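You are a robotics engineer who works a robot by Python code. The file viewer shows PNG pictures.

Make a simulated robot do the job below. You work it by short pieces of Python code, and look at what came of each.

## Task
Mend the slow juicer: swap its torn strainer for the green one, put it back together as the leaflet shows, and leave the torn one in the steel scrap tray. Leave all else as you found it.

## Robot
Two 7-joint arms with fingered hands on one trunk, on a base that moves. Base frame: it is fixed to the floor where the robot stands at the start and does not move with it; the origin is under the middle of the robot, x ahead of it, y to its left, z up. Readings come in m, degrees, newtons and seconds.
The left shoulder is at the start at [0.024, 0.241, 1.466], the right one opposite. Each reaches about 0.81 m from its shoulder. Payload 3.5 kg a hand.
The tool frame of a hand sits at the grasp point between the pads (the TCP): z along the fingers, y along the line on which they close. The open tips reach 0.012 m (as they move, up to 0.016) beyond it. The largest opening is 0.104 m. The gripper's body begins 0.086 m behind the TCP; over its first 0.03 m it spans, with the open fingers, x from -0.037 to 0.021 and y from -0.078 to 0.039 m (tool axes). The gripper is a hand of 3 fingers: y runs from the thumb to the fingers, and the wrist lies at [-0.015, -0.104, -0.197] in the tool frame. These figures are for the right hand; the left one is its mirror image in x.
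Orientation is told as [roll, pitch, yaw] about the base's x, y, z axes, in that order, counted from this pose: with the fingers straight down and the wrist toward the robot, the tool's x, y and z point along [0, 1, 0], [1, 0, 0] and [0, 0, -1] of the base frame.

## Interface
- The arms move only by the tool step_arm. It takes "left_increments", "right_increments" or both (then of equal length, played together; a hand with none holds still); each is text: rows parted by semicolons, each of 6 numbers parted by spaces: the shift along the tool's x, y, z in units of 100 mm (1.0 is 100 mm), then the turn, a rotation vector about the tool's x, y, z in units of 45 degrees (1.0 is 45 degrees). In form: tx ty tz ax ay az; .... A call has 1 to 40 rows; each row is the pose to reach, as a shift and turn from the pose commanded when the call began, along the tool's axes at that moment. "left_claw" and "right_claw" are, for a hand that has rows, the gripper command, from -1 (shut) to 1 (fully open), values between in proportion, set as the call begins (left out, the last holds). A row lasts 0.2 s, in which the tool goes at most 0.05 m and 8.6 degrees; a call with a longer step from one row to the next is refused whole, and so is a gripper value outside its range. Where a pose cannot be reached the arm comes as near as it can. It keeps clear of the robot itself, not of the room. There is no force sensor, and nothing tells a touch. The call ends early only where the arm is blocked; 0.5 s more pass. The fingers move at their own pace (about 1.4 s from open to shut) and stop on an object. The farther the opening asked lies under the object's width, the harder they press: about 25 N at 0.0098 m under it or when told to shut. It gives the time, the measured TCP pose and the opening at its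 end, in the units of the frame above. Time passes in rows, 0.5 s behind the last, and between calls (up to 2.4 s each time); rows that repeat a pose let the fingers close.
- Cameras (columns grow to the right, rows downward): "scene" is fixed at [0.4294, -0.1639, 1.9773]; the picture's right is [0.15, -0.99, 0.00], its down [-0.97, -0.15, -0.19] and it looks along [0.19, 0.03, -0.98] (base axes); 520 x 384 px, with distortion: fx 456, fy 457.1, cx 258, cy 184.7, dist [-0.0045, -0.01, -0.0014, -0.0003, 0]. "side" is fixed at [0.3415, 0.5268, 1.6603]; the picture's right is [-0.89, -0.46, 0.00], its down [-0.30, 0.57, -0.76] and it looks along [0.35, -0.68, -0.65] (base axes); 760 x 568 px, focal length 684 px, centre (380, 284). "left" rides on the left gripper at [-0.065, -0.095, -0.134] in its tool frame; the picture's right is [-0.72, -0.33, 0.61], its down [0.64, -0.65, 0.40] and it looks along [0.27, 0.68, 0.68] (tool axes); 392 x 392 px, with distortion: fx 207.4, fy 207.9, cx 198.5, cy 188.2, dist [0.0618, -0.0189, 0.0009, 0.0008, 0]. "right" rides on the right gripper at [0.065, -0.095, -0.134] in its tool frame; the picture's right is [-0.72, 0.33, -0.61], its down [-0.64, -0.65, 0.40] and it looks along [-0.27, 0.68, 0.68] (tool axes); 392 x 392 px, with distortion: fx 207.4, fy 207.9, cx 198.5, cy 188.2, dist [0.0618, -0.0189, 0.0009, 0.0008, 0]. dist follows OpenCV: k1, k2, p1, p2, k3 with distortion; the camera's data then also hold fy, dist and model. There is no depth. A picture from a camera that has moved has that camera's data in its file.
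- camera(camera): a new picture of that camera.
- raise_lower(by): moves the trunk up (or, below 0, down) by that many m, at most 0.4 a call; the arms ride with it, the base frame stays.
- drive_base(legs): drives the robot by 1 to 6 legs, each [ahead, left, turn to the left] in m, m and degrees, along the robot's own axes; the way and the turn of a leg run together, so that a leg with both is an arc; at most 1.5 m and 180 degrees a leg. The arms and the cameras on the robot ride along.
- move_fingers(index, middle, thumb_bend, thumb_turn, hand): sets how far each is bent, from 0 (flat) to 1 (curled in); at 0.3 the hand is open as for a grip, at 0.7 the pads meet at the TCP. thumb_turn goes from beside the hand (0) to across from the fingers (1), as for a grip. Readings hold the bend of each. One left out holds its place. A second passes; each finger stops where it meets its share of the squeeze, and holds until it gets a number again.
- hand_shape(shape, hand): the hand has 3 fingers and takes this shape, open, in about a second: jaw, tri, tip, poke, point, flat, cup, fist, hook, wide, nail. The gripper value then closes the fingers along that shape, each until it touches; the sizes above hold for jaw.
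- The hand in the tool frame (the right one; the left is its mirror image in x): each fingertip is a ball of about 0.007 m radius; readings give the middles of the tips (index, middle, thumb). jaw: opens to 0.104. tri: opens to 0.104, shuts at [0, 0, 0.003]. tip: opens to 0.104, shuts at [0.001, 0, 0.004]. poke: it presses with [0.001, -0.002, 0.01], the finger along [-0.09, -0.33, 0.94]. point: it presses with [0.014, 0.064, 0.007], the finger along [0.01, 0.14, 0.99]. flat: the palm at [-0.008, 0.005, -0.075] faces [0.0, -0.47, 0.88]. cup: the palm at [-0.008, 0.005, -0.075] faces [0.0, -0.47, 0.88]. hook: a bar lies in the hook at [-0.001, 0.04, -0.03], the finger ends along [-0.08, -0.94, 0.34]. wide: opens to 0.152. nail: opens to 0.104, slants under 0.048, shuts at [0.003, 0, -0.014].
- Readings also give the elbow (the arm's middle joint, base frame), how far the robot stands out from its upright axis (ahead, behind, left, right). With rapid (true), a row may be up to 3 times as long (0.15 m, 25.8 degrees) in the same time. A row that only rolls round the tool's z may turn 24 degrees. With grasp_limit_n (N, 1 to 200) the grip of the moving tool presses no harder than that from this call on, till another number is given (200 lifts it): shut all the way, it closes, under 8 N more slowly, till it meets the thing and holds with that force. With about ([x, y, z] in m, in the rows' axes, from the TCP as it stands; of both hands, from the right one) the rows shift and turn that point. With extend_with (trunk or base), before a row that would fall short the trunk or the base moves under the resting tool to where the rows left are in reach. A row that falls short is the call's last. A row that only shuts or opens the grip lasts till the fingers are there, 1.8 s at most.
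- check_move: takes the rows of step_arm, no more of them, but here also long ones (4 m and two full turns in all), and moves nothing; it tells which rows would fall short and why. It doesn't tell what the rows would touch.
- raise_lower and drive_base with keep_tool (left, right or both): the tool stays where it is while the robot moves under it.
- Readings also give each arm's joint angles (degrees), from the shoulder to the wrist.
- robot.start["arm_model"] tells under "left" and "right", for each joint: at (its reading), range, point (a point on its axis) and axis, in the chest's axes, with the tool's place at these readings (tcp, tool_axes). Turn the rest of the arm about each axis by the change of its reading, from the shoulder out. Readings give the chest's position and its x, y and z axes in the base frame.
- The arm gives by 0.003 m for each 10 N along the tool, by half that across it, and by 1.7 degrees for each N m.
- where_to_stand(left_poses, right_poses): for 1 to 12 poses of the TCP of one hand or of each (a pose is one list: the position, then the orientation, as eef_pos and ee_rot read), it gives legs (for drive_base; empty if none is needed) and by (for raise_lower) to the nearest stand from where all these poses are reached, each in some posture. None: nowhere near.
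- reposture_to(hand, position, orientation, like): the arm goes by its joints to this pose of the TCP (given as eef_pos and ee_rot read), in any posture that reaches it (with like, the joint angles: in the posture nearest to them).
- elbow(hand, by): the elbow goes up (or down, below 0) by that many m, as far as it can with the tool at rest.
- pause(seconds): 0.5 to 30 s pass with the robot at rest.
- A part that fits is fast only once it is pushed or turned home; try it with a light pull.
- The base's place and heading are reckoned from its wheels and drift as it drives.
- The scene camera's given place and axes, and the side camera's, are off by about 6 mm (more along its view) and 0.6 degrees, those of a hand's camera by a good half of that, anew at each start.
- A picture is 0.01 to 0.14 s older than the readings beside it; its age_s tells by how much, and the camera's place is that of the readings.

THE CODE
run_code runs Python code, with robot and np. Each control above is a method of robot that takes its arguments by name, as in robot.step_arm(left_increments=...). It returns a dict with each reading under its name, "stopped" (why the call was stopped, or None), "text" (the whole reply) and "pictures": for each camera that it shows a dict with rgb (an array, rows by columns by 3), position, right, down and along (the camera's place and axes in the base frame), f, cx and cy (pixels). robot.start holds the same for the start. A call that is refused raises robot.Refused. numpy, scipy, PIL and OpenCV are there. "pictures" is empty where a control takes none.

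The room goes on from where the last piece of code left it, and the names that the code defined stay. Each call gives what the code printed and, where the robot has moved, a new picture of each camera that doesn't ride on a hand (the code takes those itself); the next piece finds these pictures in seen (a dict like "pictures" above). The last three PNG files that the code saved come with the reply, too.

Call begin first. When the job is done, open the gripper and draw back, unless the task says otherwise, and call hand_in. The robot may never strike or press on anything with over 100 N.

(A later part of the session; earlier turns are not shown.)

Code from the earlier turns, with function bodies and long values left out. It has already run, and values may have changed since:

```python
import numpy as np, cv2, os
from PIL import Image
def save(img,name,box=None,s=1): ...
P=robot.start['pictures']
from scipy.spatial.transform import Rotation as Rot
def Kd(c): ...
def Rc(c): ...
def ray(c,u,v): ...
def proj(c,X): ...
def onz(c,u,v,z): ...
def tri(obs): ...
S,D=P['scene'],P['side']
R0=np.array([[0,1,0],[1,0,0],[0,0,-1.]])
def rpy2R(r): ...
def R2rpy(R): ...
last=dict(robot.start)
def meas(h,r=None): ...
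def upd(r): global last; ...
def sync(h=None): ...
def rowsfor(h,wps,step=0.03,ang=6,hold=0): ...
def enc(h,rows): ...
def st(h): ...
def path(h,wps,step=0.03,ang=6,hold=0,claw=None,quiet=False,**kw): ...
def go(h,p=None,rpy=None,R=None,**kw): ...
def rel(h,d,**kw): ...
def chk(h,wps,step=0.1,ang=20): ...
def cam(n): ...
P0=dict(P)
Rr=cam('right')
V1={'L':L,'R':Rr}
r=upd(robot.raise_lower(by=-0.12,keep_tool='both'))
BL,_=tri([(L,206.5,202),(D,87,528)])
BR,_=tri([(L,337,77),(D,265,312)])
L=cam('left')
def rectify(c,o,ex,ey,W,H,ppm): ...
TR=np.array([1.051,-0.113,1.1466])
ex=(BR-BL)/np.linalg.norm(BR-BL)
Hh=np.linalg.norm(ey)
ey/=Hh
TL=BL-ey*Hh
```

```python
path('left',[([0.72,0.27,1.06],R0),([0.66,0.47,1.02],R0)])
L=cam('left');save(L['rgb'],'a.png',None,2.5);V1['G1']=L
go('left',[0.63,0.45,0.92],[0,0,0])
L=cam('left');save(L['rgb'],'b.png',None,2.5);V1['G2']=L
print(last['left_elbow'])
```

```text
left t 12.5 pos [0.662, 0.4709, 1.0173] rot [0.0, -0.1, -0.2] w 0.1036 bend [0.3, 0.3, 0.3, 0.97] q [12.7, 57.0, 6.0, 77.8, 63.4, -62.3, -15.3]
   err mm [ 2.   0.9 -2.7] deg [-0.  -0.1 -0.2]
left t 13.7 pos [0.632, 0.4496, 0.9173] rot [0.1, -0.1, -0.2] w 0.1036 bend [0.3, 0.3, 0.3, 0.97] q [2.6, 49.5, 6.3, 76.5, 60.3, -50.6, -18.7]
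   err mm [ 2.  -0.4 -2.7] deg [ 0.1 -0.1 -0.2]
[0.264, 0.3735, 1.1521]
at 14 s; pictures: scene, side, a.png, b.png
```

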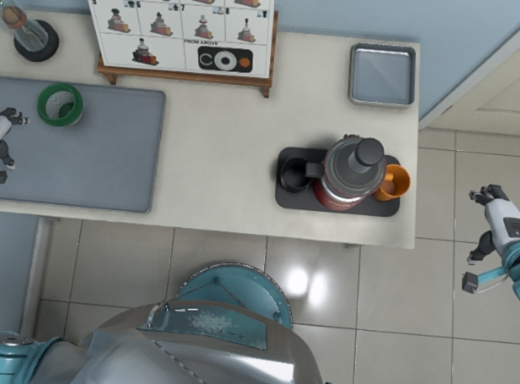

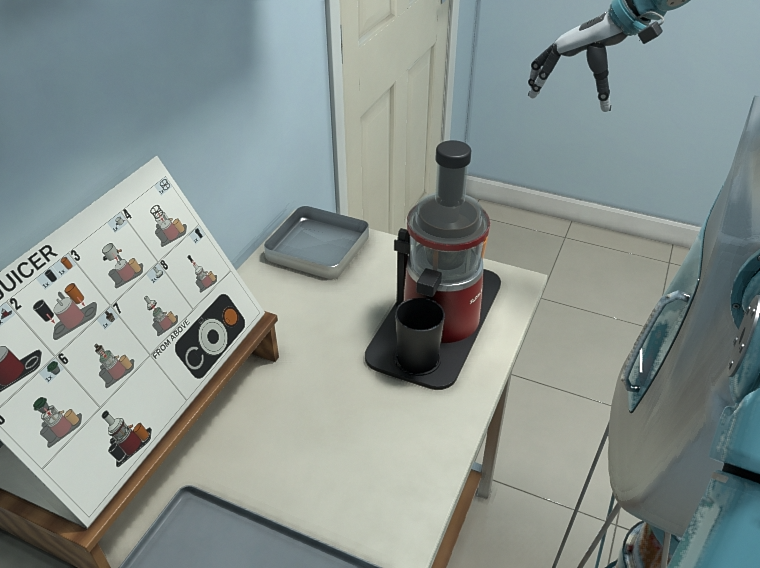

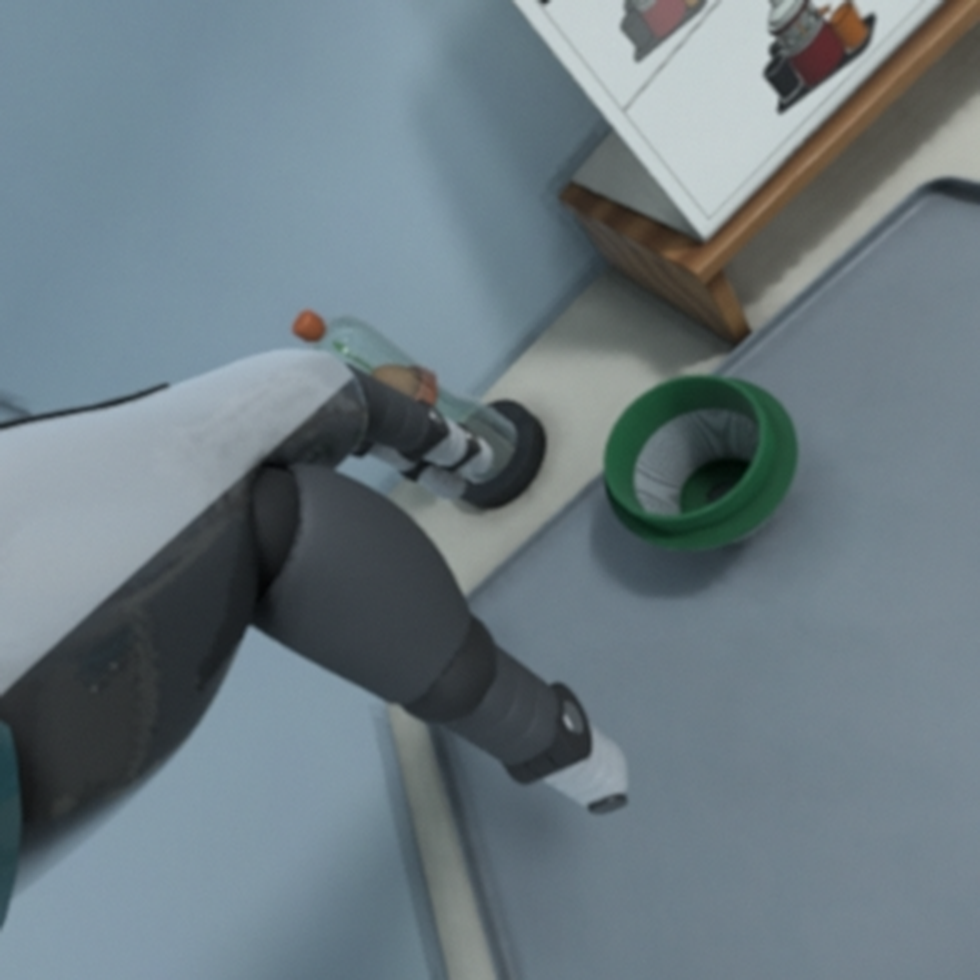

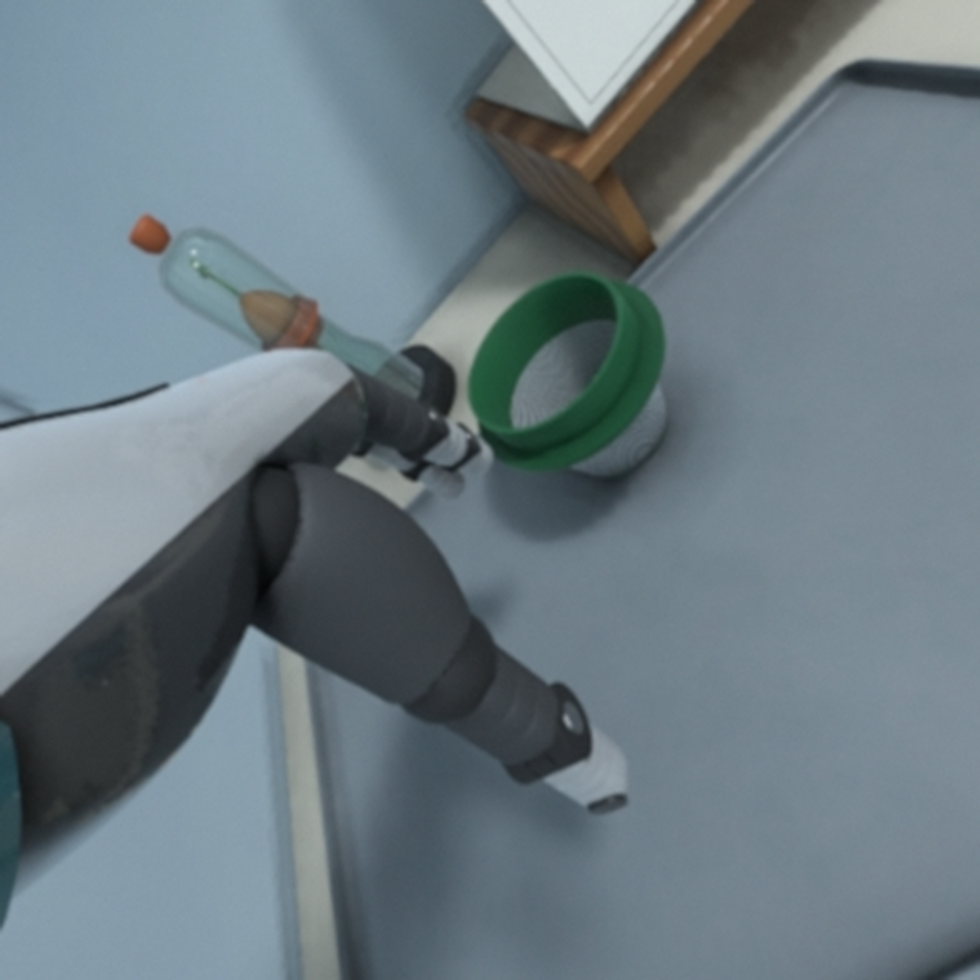

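```python
path('left',[([0.62,0.45,1.02],R0),([0.55,0.42,1.02],R0)])
sync('right')
for yaw in (0,30,60,-30):
    Ry=rpy2R([0,0,yaw])
    print('yaw',yaw); chk('right',[([0.56,-0.53,1.28],R0),([0.676,-0.339,1.28],Ry),([0.676,-0.339,1.0],Ry),([0.676,-0.339,1.2],Ry),([0.7,-0.05,1.2],Ry),([0.7,-0.05,0.87],Ry)])
```

```text
left t 15.5 pos [0.5498, 0.4191, 1.0204] rot [0.1, -0.1, -0.1] w 0.1036 bend [0.3, 0.3, 0.3, 0.97] q [-25.6, 51.0, 34.9, 109.7, 60.8, -64.2, -4.9]
   err mm [-0.2 -0.9  0.4] deg [ 0.1 -0.1 -0.1]
yaw 0
every row is in reach
right fingertips at the last pose, as now bent (base frame): [[0.757, -0.043, 0.868], [0.758, -0.06, 0.867], [0.64, -0.049, 0.869]]
yaw 30
every row is in reach
right fingertips at the last pose, as now bent (base frame): [[0.746, -0.015, 0.868], [0.756, -0.029, 0.867], [0.648, -0.078, 0.869]]
yaw 60
every row is in reach
right fingertips at the last pose, as now bent (base frame): [[0.723, 0.004, 0.868], [0.738, -0.003, 0.867], [0.67, -0.1, 0.869]]
yaw -30
every row is in reach
right fingertips at the last pose, as now bent (base frame): [[0.752, -0.073, 0.868], [0.745, -0.088, 0.867], [0.648, -0.019, 0.869]]
at 15 s; pictures: scene, side
```

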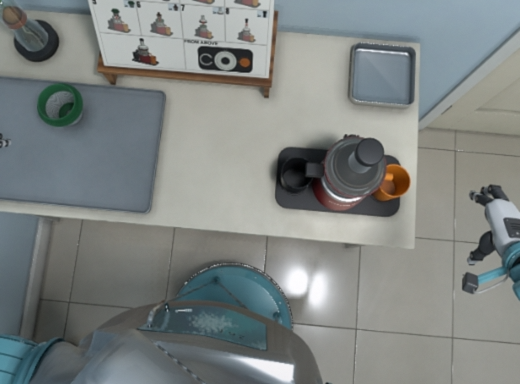

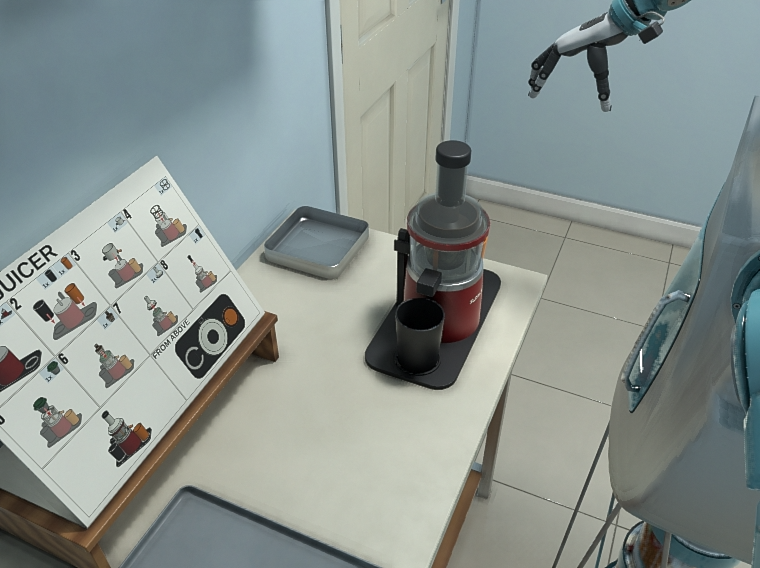

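```python
def shot(n):
    r=robot.camera(camera=n); c=dict(r['pictures'][n]); 
    upd({k:v for k,v in r.items() if k!='pictures'})
    c['name']=n
    if n in('left','right'):
        c['tool']=meas(n); c['tips']=np.array(last[n+'_fingertips'])
    return c
RV=[]
for p,y in [([0.6,-0.45,1.22],0),([0.66,-0.37,1.21],0),([0.70,-0.40,1.21],50),([0.62,-0.33,1.21],-45)]:
    if not RV: go('right',[0.56,-0.53,1.22],[0,0,0],quiet=True)
    go('right',p,[0,0,y],hold=3); RV.append(shot('right'))
def mosaic(ims,name,s=2,cols=2):
    ims=[cv2.resize(i,None,fx=s,fy=s,interpolation=cv2.INTER_CUBIC) for i in ims]
    while len(ims)%cols: ims.append(ims[0]*0)
    Image.fromarray(np.vstack([np.hstack(ims[i:i+cols]) for i in range(0,len(ims),cols)])).save(name)
mosaic([c['rgb'] for c in RV],'a.png')
```

```text
right t 18.6 pos [0.6007, -0.4495, 1.2203] rot [0.0, 0.1, -0.1] w 0.1035 bend [0.3, 0.3, 0.3, 0.97] q [1.5, 128.4, -4.1, 129.6, 85.9, -34.9, 54.1]
   err mm [0.7 0.5 0.3] deg [ 0.   0.1 -0.1]
right t 20.1 pos [0.6605, -0.3686, 1.2117] rot [0.0, 0.1, -0.1] w 0.1035 bend [0.3, 0.3, 0.3, 0.97] q [-26.1, 134.0, 25.2, 122.2, 79.0, -42.0, 71.1]
   err mm [0.5 1.4 1.7] deg [ 0.   0.1 -0.1]
right t 22.5 pos [0.6986, -0.3984, 1.2109] rot [0.2, -0.2, 49.8] w 0.1035 bend [0.3, 0.3, 0.3, 0.97] q [-48.6, 121.5, 47.3, 92.9, 128.5, -48.5, -33.1]
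   err mm [-1.4  1.6  0.9] deg [ 0.3  0.  -0.2]
right t 26.4 pos [0.6185, -0.3296, 1.2097] rot [0.0, -0.1, -45.0] w 0.1035 bend [0.3, 0.3, 0.3, 0.97] q [-43.1, 142.3, 52.7, 126.0, 82.5, -85.7, 124.5]
   err mm [-1.5  0.4 -0.3] deg [-0.1 -0.1 -0. ]
at 26 s; pictures: scene, side, a.png
```

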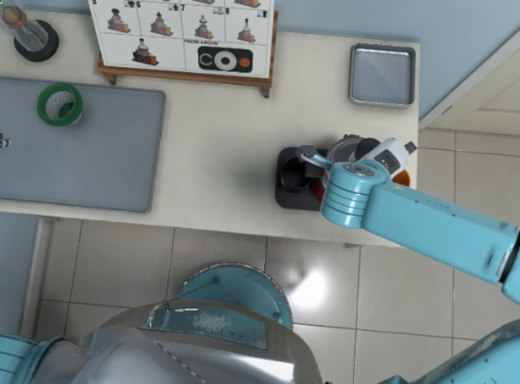

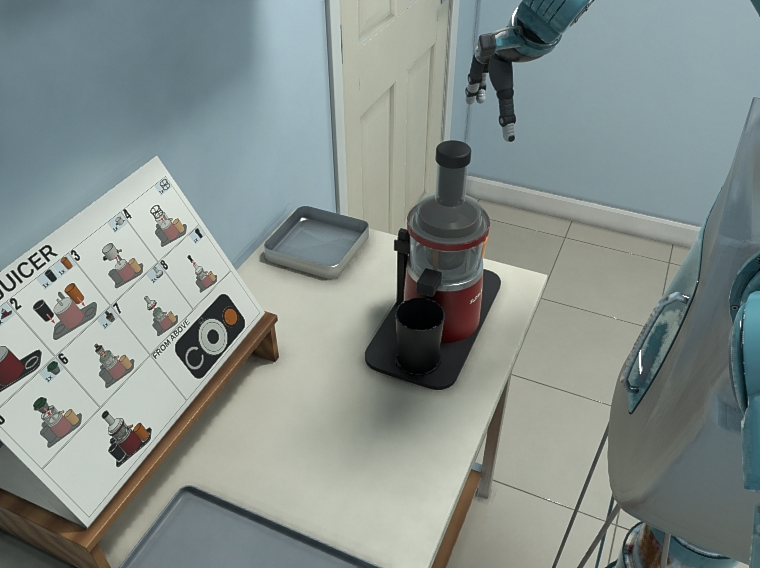

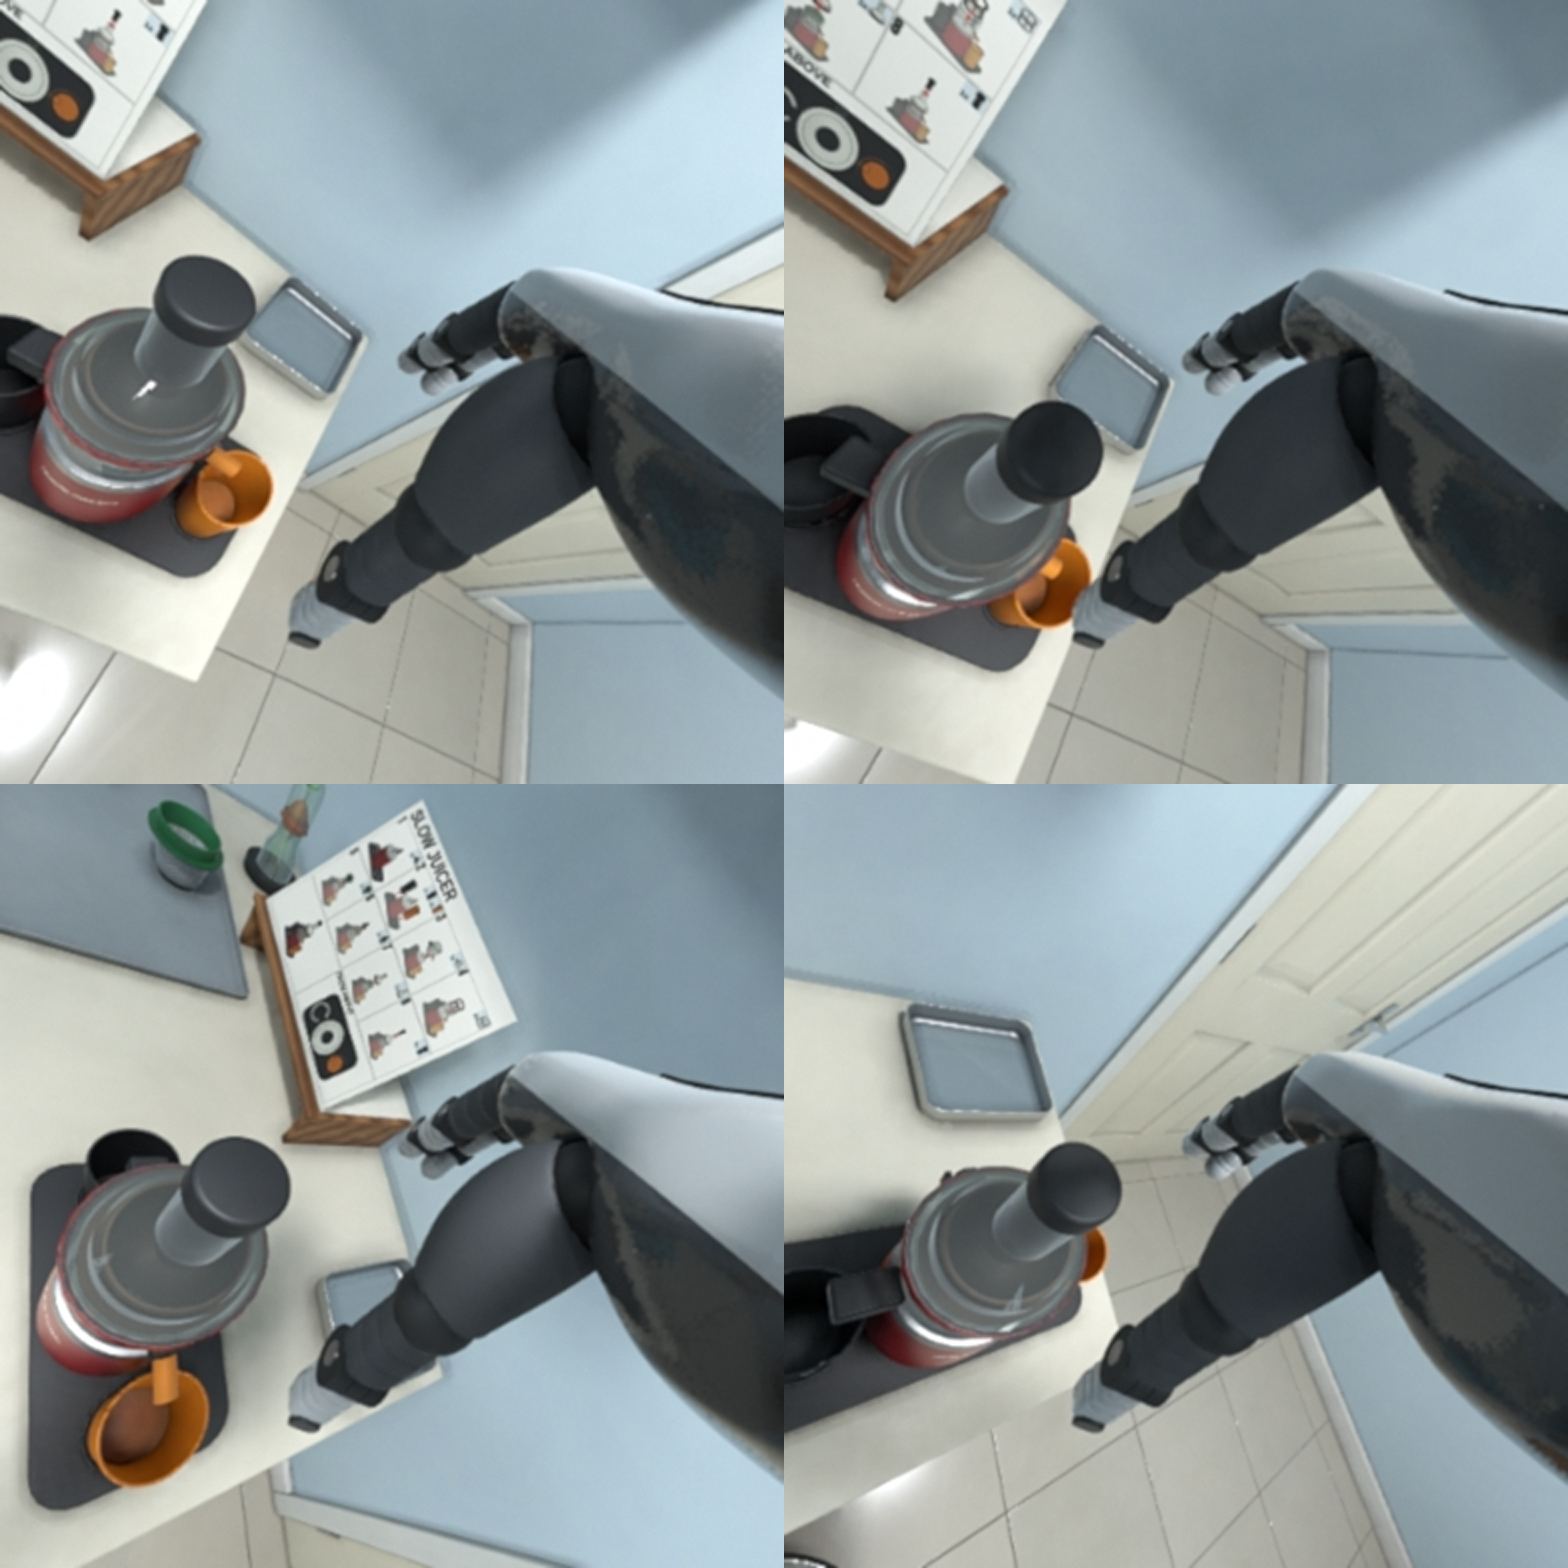

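```python
for k,c in V1.items(): c['name']='right' if k=='R' else 'left'
S=dict(P0['scene']);S['name']='scene';D=dict(P0['side']);D['name']='side'
PP=1500;O=TL-0.01*ex-0.01*ey
def rg(c): 
    im=rectify(c,O,ex,ey,0.44,0.32,PP); return im
tmpl=rg(D)
# patch centres given in the 3300 px/m side picture
cent={'p2':(580,290),'p3':(915,300),'p4':(1240,300),'p5':(240,590),'p6':(570,590),'p7':(905,590),'p8':(1230,590),'fin':(400,850),'abL':(900,865),'abC':(1055,865),'abR':(1210,865),'txt':(870,730),'JU':(600,70)}
OBS=[]
def addobs(n,c,u,v,w=1.): OBS.append((n,c,float(u),float(v),w))
imgs={'S':S,'L':V1['L'],'L2':V1['L2'],'L3':V1['L3'],'G1':V1['G1'],'R0':RV[0],'R1':RV[1],'R2':RV[2]}
tb=cv2.GaussianBlur(tmpl,(0,0),2.0)
for n,(a,b) in cent.items():
    a=int(a*PP/3300);b=int(b*PP/3300)
    X=O+ex*a/PP+ey*b/PP; addobs(n,D,*proj(D,X)[0])
for k,c in imgs.items():
    im=np.pad(rg(c),((90,90),(90,90),(0,0)));out=[]
    for n,(a,b) in cent.items():
        a=int(a*PP/3300);b=int(b*PP/3300);h=42 if n not in('txt','JU') else 30
        t=tb[max(b-h,0):b+h+1,a-h:a+h+1]; oy=b-max(b-h,0)
        W=40
        win=im[b+90-oy-W:b+90+h+1+W,a+90-h-W:a+90+h+1+W]
        m=cv2.matchTemplate(win,t,cv2.TM_CCOEFF_NORMED);_,mx,_,(i,j)=cv2.minMaxLoc(m)
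        if mx<0.85 or not(0<i<2*W and 0<j<2*W): continue
        di=0.5*(m[j,i-1]-m[j,i+1])/(m[j,i-1]-2*m[j,i]+m[j,i+1]);dj=0.5*(m[j-1,i]-m[j+1,i])/(m[j-1,i]-2*m[j,i]+m[j+1,i])
        X=O+ex*(a+i+di-W)/PP+ey*(b+j+dj-W)/PP;addobs(n,c,*proj(c,X)[0]);out.append((n,round(mx,2),i-W,j-W))
    print(k,out)
def crops(items,name,h=14,s=10,cols=6):
    ims=[]
    for c,u,v in items:
        M=np.array([[s,0,(h-u)*s],[0,s,(h-v)*s]],float)
        im=cv2.warpAffine(c['rgb'],M,(2*h*s,2*h*s),flags=cv2.INTER_CUBIC)
        cv2.drawMarker(im,(h*s,h*s),(255,0,0),cv2.MARKER_CROSS,14,1); ims.append(im)
    mosaic(ims,name,1,cols)
it=[(S,414.5,248),(D,547,274),(RV[0],97.5,340.5),(V1['R'],83.5,297.5),(S,420,43),(RV[0],184.5,168),(V1['R'],180,140),(RV[1],196,190),(RV[2],221,296),(S,266.5,97),(D,276,361),(RV[0],44,120),(RV[1],54,150),(RV[2],141.5,178),(V1['L'],238,179),(V1['L2'],348,109)]
crops(it,'a.png')
```

```text
S [('p5', 0.98, -9, -19), ('p6', 0.98, -7, -20), ('p7', 0.98, -5, -21), ('p8', 0.97, -3, -21), ('fin', 0.99, -3, -23), ('abL', 0.98, 0, -25), ('abC', 0.97, 1, -25), ('abR', 0.99, 2, -25), ('txt', 0.98, -3, -22)]
L [('p4', 0.97, -6, 3), ('p8', 0.97, 0, 4), ('abR', 0.97, 7, 5)]
L2 [('p2', 0.98, -9, -1), ('p3', 0.99, -6, 2), ('p5', 0.98, -7, -1), ('p6', 0.99, -5, 1), ('p7', 0.99, -4, 3), ('p8', 0.99, -3, 5), ('fin', 0.99, -2, 1), ('abL', 0.98, -1, 3), ('abC', 0.98, -2, 4), ('abR', 0.99, -2, 4), ('txt', 0.98, -2, 3), ('JU', 0.9, -10, -1)]
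L3 [('p2', 0.97, -8, 1), ('p6', 0.99, -5, 4), ('fin', 1.0, -4, 3), ('abL', 0.99, -5, 5), ('txt', 0.98, -5, 6)]
G1 []
R0 [('abR', 0.97, 1, 14)]
R1 [('p8', 0.96, -6, 12), ('abC', 0.97, 1, 12), ('abR', 0.98, 3, 13)]
R2 [('p2', 0.94, -30, 10), ('p3', 0.95, -19, 10), ('p4', 0.96, -11, 11), ('p5', 0.94, -25, 11), ('p6', 0.94, -16, 12), ('p7', 0.95, -6, 12), ('p8', 0.94, 0, 12), ('fin', 0.97, -8, 12), ('abL', 0.94, 4, 11), ('abC', 0.94, 8, 12), ('abR', 0.97, 11, 13), ('txt', 0.96, 0, 13)]
at 26 s; pictures: a.png
```

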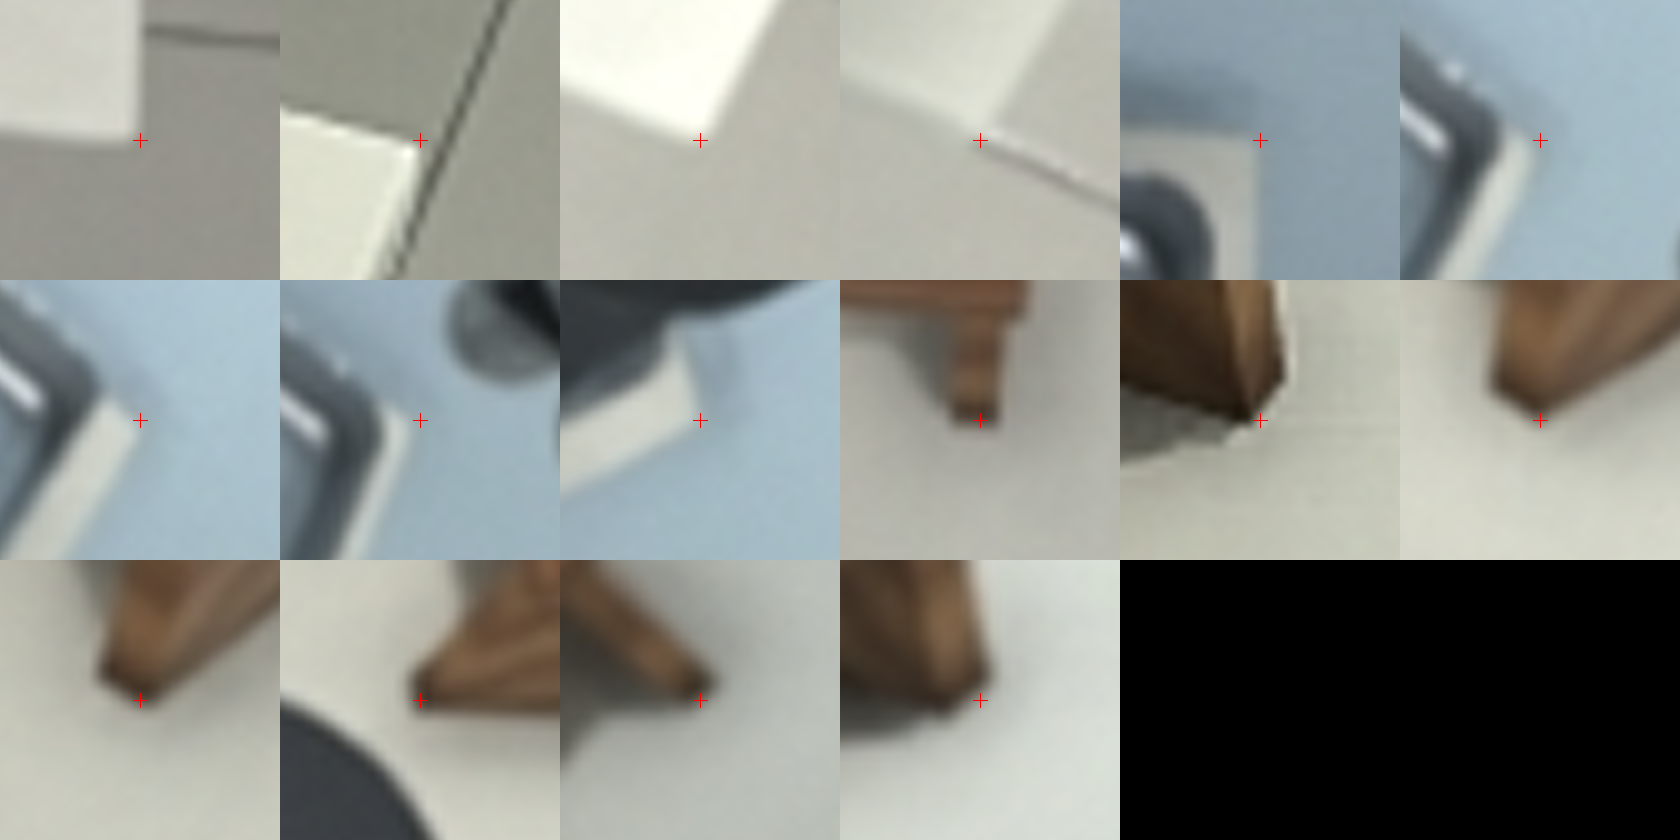

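```python
from scipy.optimize import least_squares
for n,l in {'FR':[(S,414.3,248.4),(D,547.2,274.8),(RV[0],98,340.9),(V1['R'],83.5,297.2)],
 'BR':[(S,419.8,42.4),(RV[0],184,168.3),(V1['R'],180.3,140.1),(RV[1],195.2,189.5),(RV[2],221.2,296.2)],
 'legR':[(S,268.4,97.8),(D,278.7,357.2),(RV[0],44,120),(RV[1],54.8,151),(RV[2],140.8,179.5),(V1['L'],239.8,177.3),(V1['L2'],349.2,107.3)],
 'legL':[(S,263.5,97.3),(D,275,361.5),(RV[0],39,116.2),(RV[1],49.5,148),(V1['L2'],344.5,111)]}.items():
    for c,u,v in l: addobs(n,c,u,v,0.6)
CAL={k:np.zeros(6) for k in('left','right','scene','side')}
def fix(c,cal=None):
    e=(cal or CAL)[c['name']]; R=Rc(c)
    Rn=Rot.from_rotvec(e[3:]).as_matrix()@R
    d=dict(c);d['position']=np.array(c['position'])+R.T@e[:3];d['right'],d['down'],d['along']=Rn;return d
names=sorted({o[0] for o in OBS})
X0={n:tri([(o[1],o[2],o[3]) for o in OBS if o[0]==n])[0] for n in names if sum(o[0]==n for o in OBS)>1}
names=list(X0)
cn=['left','right','scene','side']
sig={'left':[.002]*3+[.004]*3,'right':[.002]*3+[.004]*3,'scene':[.008]*3+[.01]*3,'side':[.008]*3+[.01]*3}
def res(x):
    cal={k:x[6*i:6*i+6] for i,k in enumerate(cn)};X={n:x[24+3*i:27+3*i] for i,n in enumerate(names)}
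    r=[];cache={}
    for n,c,u,v,w in OBS:
        if n not in X: continue
        if id(c) not in cache: cache[id(c)]=fix(c,cal)
        r+=list((proj(cache[id(c)],X[n])[0]-[u,v])*w/0.4)
    for k in cn: r+=list(cal[k]/sig[k])
    return np.array(r)
x0=np.r_[np.zeros(24),np.concatenate([X0[n] for n in names])]
sol=least_squares(res,x0,loss='soft_l1',x_scale=0.005)
for i,k in enumerate(cn): CAL[k]=sol.x[6*i:6*i+6];print(k,CAL[k][:3]*1000,np.degrees(CAL[k][3:]))
print({n:sol.x[24+3*i:27+3*i] for i,n in enumerate(names) if n in('FR','BR','legR','legL')})
print('rms',np.sqrt(np.mean(res(sol.x)[:-24]**2))*.4)
def circ(x,y,z,r,n=72):
    t=np.linspace(0,2*np.pi,n,endpoint=False);return np.c_[x+r*np.cos(t),y+r*np.sin(t),np.full(n,z)]
def over(c,curves,box=None,s=4,pts=[],size=None):
    c=fix(c)
    if box is None:
        a=np.vstack([proj(c,k) for k in curves]);m=(a.min(0)+a.max(0))/2;h=(a.max(0)-a.min(0)).max()/2*1.25+4;box=(m[0]-h,m[1]-h,m[0]+h,m[1]+h)
    if size: s=size/(box[2]-box[0])
    M=np.array([[s,0,-box[0]*s],[0,s,-box[1]*s]],float)
    im=cv2.warpAffine(c['rgb'],M,(int(round((box[2]-box[0])*s)),int(round((box[3]-box[1])*s))),flags=cv2.INTER_CUBIC)
    cols=[(255,255,0),(0,255,255),(255,0,255),(0,255,0),(255,128,0),(255,255,255)]
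    for i,k in enumerate(curves):
        for p in (proj(c,k)-box[:2])*s: cv2.circle(im,(int(round(p[0])),int(round(p[1]))),1,cols[i%6],-1)
    for X in pts:
        p=(proj(c,X)[0]-box[:2])*s;cv2.drawMarker(im,(int(p[0]),int(p[1])),(255,0,0),cv2.MARKER_CROSS,12,1)
    return im
print(tri([(fix(S),370,151),(fix(D),453.5,149),(fix(RV[0]),103,147),(fix(RV[2]),121,201),(fix(RV[3]),147,197.5)]))
J=tri([(fix(S),370,151),(fix(D),453.5,149),(fix(RV[0]),103,147),(fix(RV[2]),121,201),(fix(RV[3]),147,197.5)])[0]
views=[S,D,V1['L'],V1['R']]+RV
mosaic([over(c,[circ(J[0],J[1],J[2],.023),circ(J[0],J[1],J[2]-.016,.023)],size=400) for c in views],'a.png',1,4)
```

```text
left [-0.4085 -0.9328  0.1104] [ 0.3673 -0.1408  0.0249]
right [ 1.0128 -1.76    1.8446] [ 0.0202 -0.1947 -0.0971]
scene [-0.2445  6.2564  2.6173] [ 0.4223 -0.1014  0.2393]
side [-0.6383  4.9934  8.1367] [0.0575 0.1129 0.0195]
{'BR': array([ 1.1167, -0.5212,  0.7807]), 'FR': array([ 0.5394, -0.5607,  0.7806]), 'legL': array([ 0.884 , -0.11  ,  0.7839]), 'legR': array([ 0.8854, -0.1231,  0.7822])}
rms 0.1465512624415509
(array([ 0.6751, -0.3409,  1.1352]), [0.0015, 0.0012, 0.0034, 0.0031, 0.0046])
at 26 s; pictures: a.png
```

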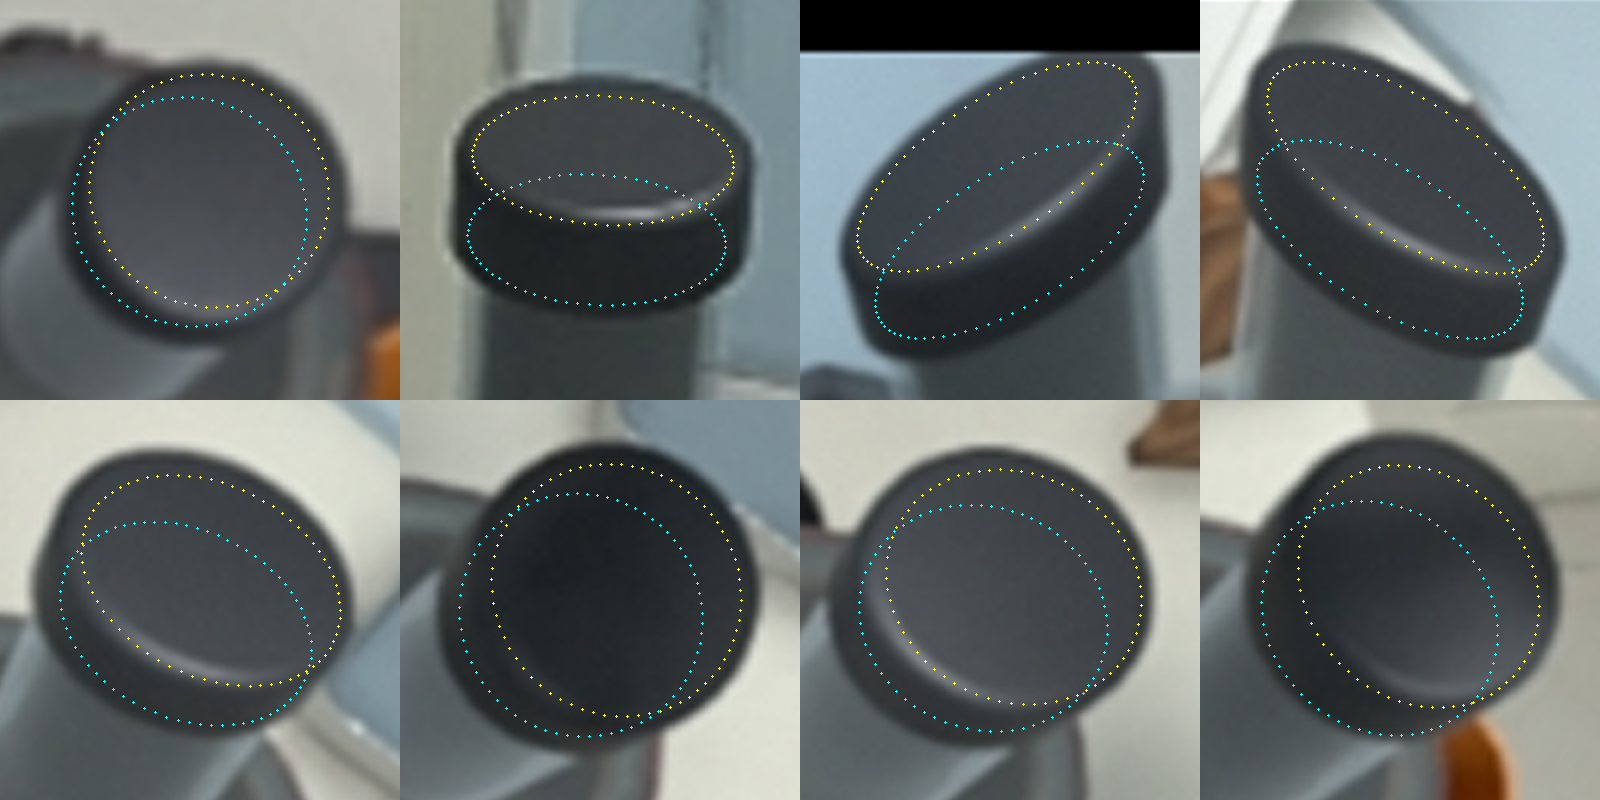

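```python
from scipy.ndimage import map_coordinates, gaussian_filter
from scipy.spatial import ConvexHull
def cyl(x,y,z0,z1,r,r1=None): return np.vstack([circ(x,y,z0,r),circ(x,y,z1,r if r1 is None else r1)])
def support(c,X,dirs): return (proj(c,X)@dirs.T).max(0)
def edges(c,X,n=40,W=3.,score=None,thr=4,sign=1):
    cf=fix(c);p=proj(cf,X);t=np.linspace(0,2*np.pi,n,endpoint=False);dirs=np.c_[np.cos(t),np.sin(t)]
    g=c['rgb'].astype(float).mean(2) if score is None else score(c['rgb'].astype(float))
    out=[]
    for d in dirs:
        q=p[np.argmax(p@d)];ss=np.arange(-W,W+.01,.1);pp=q+ss[:,None]*d
        if pp.min()<1 or pp[:,0].max()>g.shape[1]-2 or pp[:,1].max()>g.shape[0]-2: continue
        pr=map_coordinates(g,[pp[:,1],pp[:,0]],order=1);gr=sign*np.gradient(gaussian_filter(pr,5,mode='nearest'))*10
        i=np.argmax(gr)
        if gr[i]>thr and 3<i<len(ss)-4: out.append((d,pp[i]@d))
    return (np.array([o[0] for o in out]),np.array([o[1] for o in out])) if out else None
cp=np.array([J[0],J[1],1.119,1.136,.0265])
for it_ in range(2):
    E=[(c,edges(c,cyl(*cp))) for c in views]
    def res2(x):
        cal={k:x[6*i:6*i+6] for i,k in enumerate(cn)};r=[res(x[:-5])]
        for c,(d,s) in E: r.append((support(fix(c,cal),cyl(*x[-5:]),d)-s)/0.8)
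        return np.concatenate(r)
    sol2=least_squares(res2,np.r_[sol.x,cp],loss='soft_l1',x_scale=0.005);cp=sol2.x[-5:]
    for i,k in enumerate(cn): CAL[k]=sol2.x[6*i:6*i+6]
for k in cn: print(k,CAL[k][:3]*1000,np.degrees(CAL[k][3:]))
print(cp,{n:sol2.x[24+3*i:27+3*i] for i,n in enumerate(names) if n in('FR','BR','legR','legL')})
JX,JY=cp[:2]
def sideview(c,x,y,z0,z1,W=0.1,ppm=3000,grid=True):
    c=fix(c);d=np.array([x,y,0])-c['position'];d[2]=0;d/=np.linalg.norm(d);e=np.array([d[1],-d[0],0])
    im=rectify(c,np.array([x,y,z1])-e*W,e,[0,0,-1],2*W,z1-z0,ppm).copy()
    if grid:
        for z in np.arange(np.ceil(z0*100),z1*100):
            j=int((z1-z/100)*ppm);cv2.line(im,(0,j),(15,j),(255,255,0),1);cv2.line(im,(int(W*ppm)-4,j),(int(W*ppm)+4,j),(255,255,0),1)
            if z%2==0: cv2.putText(im,'%.2f'%(z/100),(18,j+4),0,.45,(255,255,0),1)
    return im
cur=[circ(JX,JY,cp[3],cp[4]),circ(JX,JY,cp[2],cp[4]),circ(JX,JY,1.05,.0225),circ(JX,JY,1.0,.067),circ(JX,JY,.99,.067),circ(JX,JY,.92,.06),circ(JX,JY,.79,.066)]
mosaic([over(c,cur,size=780) for c in [D,V1['L'],V1['R'],RV[2]]],'a.png',1,2)
```

```text
left [ 0.319  -2.7218 -1.5656] [ 0.4152 -0.096  -0.0165]
right [3.097  1.6357 1.6305] [-0.2421 -0.1052 -0.0995]
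scene [1.2044 4.3543 1.8782] [ 0.5258 -0.0858  0.2578]
side [-0.3356  3.7462 10.5028] [ 0.0663  0.0952 -0.0841]
[ 0.6749 -0.343   1.118   1.1365  0.0264] {'BR': array([ 1.115 , -0.5211,  0.7834]), 'FR': array([ 0.5396, -0.5629,  0.7794]), 'legL': array([ 0.8832, -0.1109,  0.7858]), 'legR': array([ 0.8848, -0.1241,  0.7838])}
at 26 s; pictures: a.png
```

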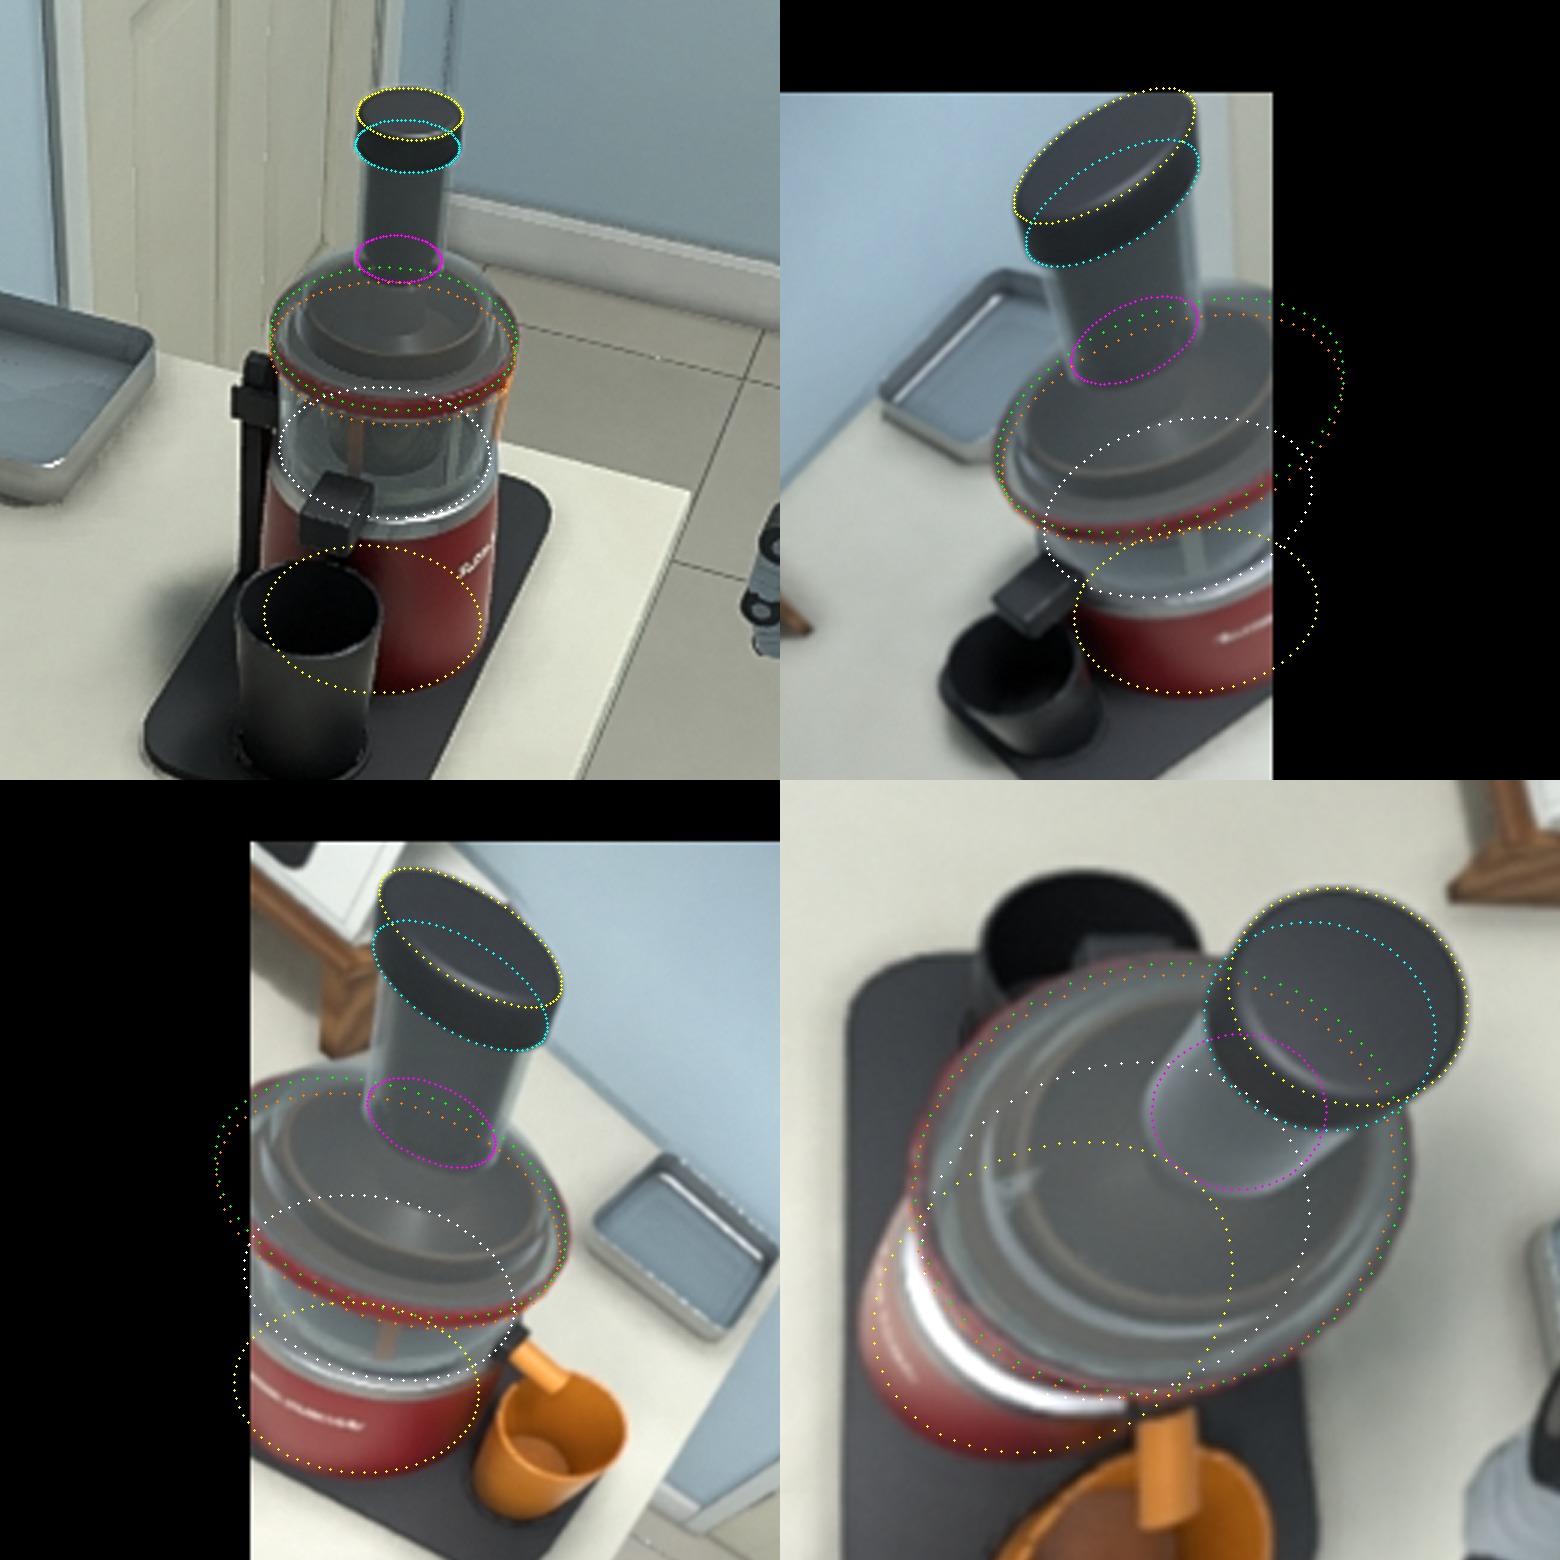

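```python
JX,JY=0.675,-0.342
GO=np.array([0,0.0015,0])   # hand offset so that the part sits between index and middle
def claw(w): return float(np.clip(w/0.104*2-1,-1,1))
def tipsw(c): p,R=c['tool']; return p+c['tips']@R.T
def ball(c,X,r=.007):
    d=X-fix(c)['position'];d/=np.linalg.norm(d);a=np.cross(d,[0,0,1.]);a/=np.linalg.norm(a);b=np.cross(d,a);t=np.linspace(0,2*np.pi,24)
    return X+r*(np.cos(t)[:,None]*a+np.sin(t)[:,None]*b)
go('right',[JX,JY+.0015,1.2],[0,0,0],claw=claw(0.08),quiet=True)
go('right',[JX,JY+.0015,1.16],hold=3,step=.015)
c=shot('right');d=shot('side');T=tipsw(c);print(T)
cur=[circ(JX,JY,cp[3],cp[4]),circ(JX,JY,cp[2],cp[4])]
mosaic([over(c,cur+[ball(c,t) for t in T],size=780),over(d,cur+[ball(d,t) for t in T],size=780)],'a.png',1,2)
```

```text
right t 29.9 pos [0.6749, -0.3399, 1.1604] rot [0.0, -0.4, 0.0] w 0.081 bend [0.39, 0.4, 0.38, 0.99] q [-50.9, 127.9, 47.4, 120.9, 63.9, -54.3, 77.4]
   err mm [-0.1  0.6  0.4] deg [-0.  -0.4  0. ]
[[ 0.7215 -0.3335  1.1572]
 [ 0.7219 -0.3505  1.1565]
 [ 0.626  -0.34    1.1578]]
at 30 s; pictures: scene, side, a.png
```

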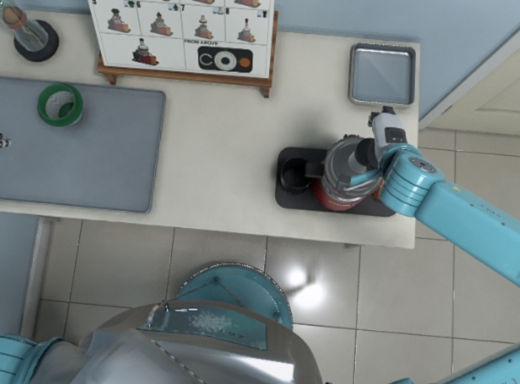

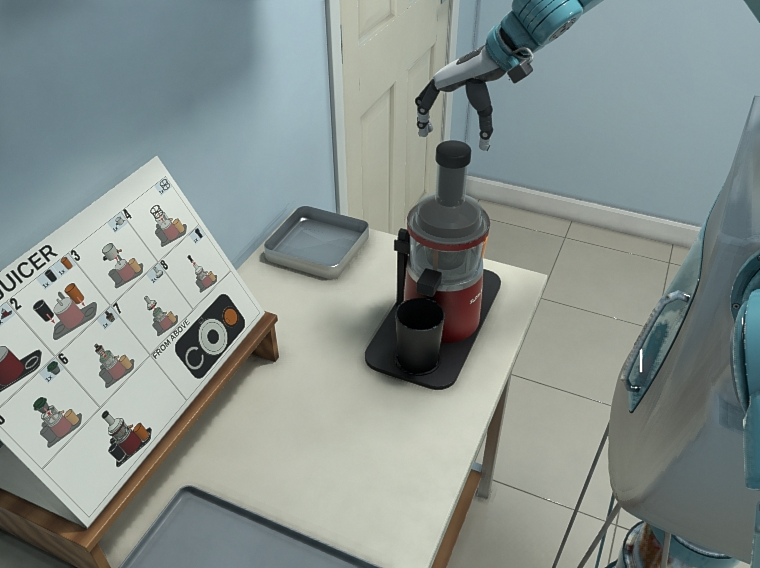

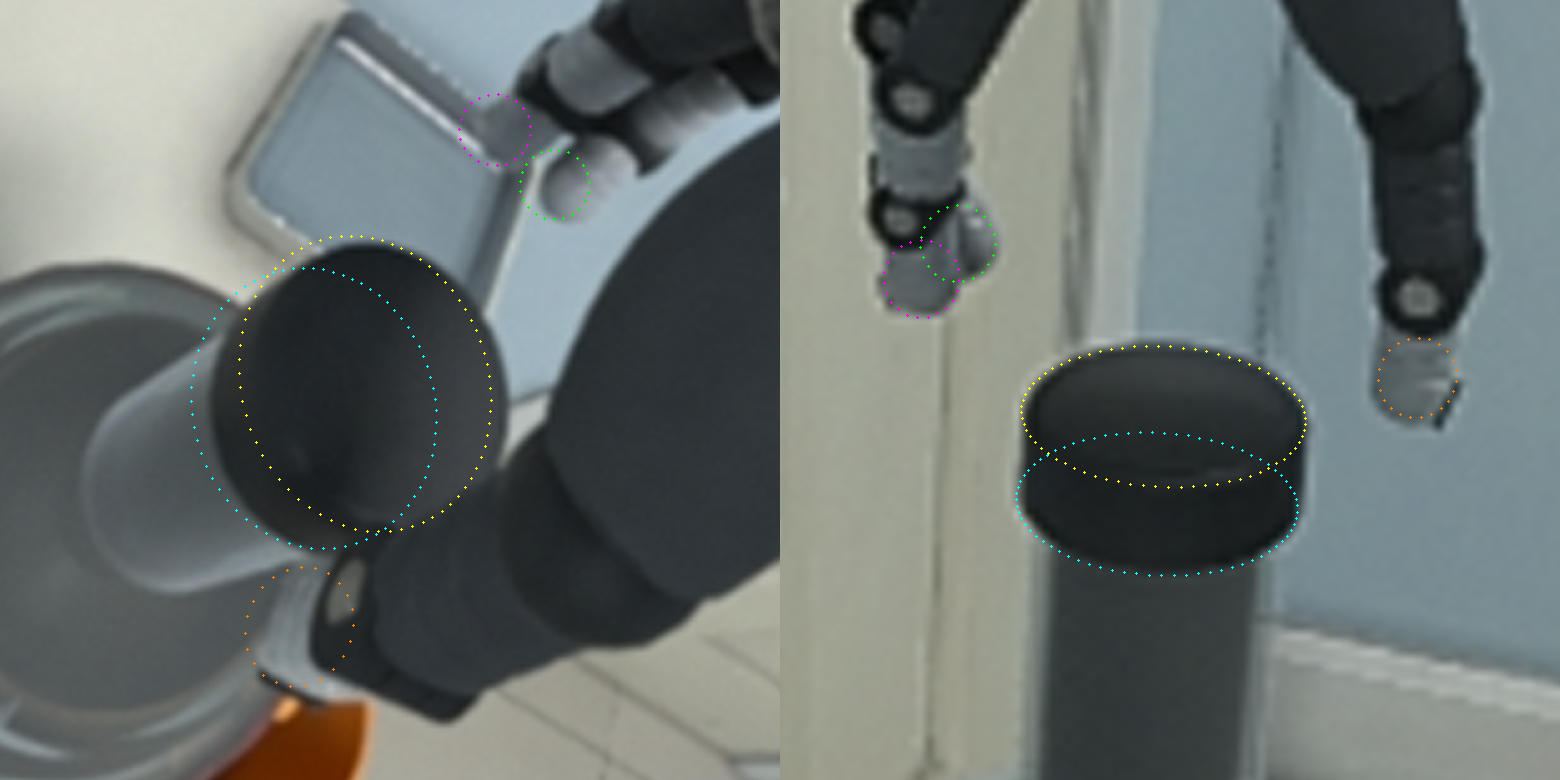

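```python
C1=c;D1=d
pp=proj(fix(c),T);print(pp); pq=proj(fix(d),T);print(pq)
crops([(c,*p) for p in pp]+[(d,*p) for p in pq],'a.png',h=16,s=16,cols=3)
```

```text
[[197.7262 187.1652]
 [209.5255 198.0002]
 [158.9065 285.6505]]
[[423.1022 132.007 ]
 [427.5577 127.6207]
 [484.2951 144.2162]]
at 30 s; pictures: a.png
```

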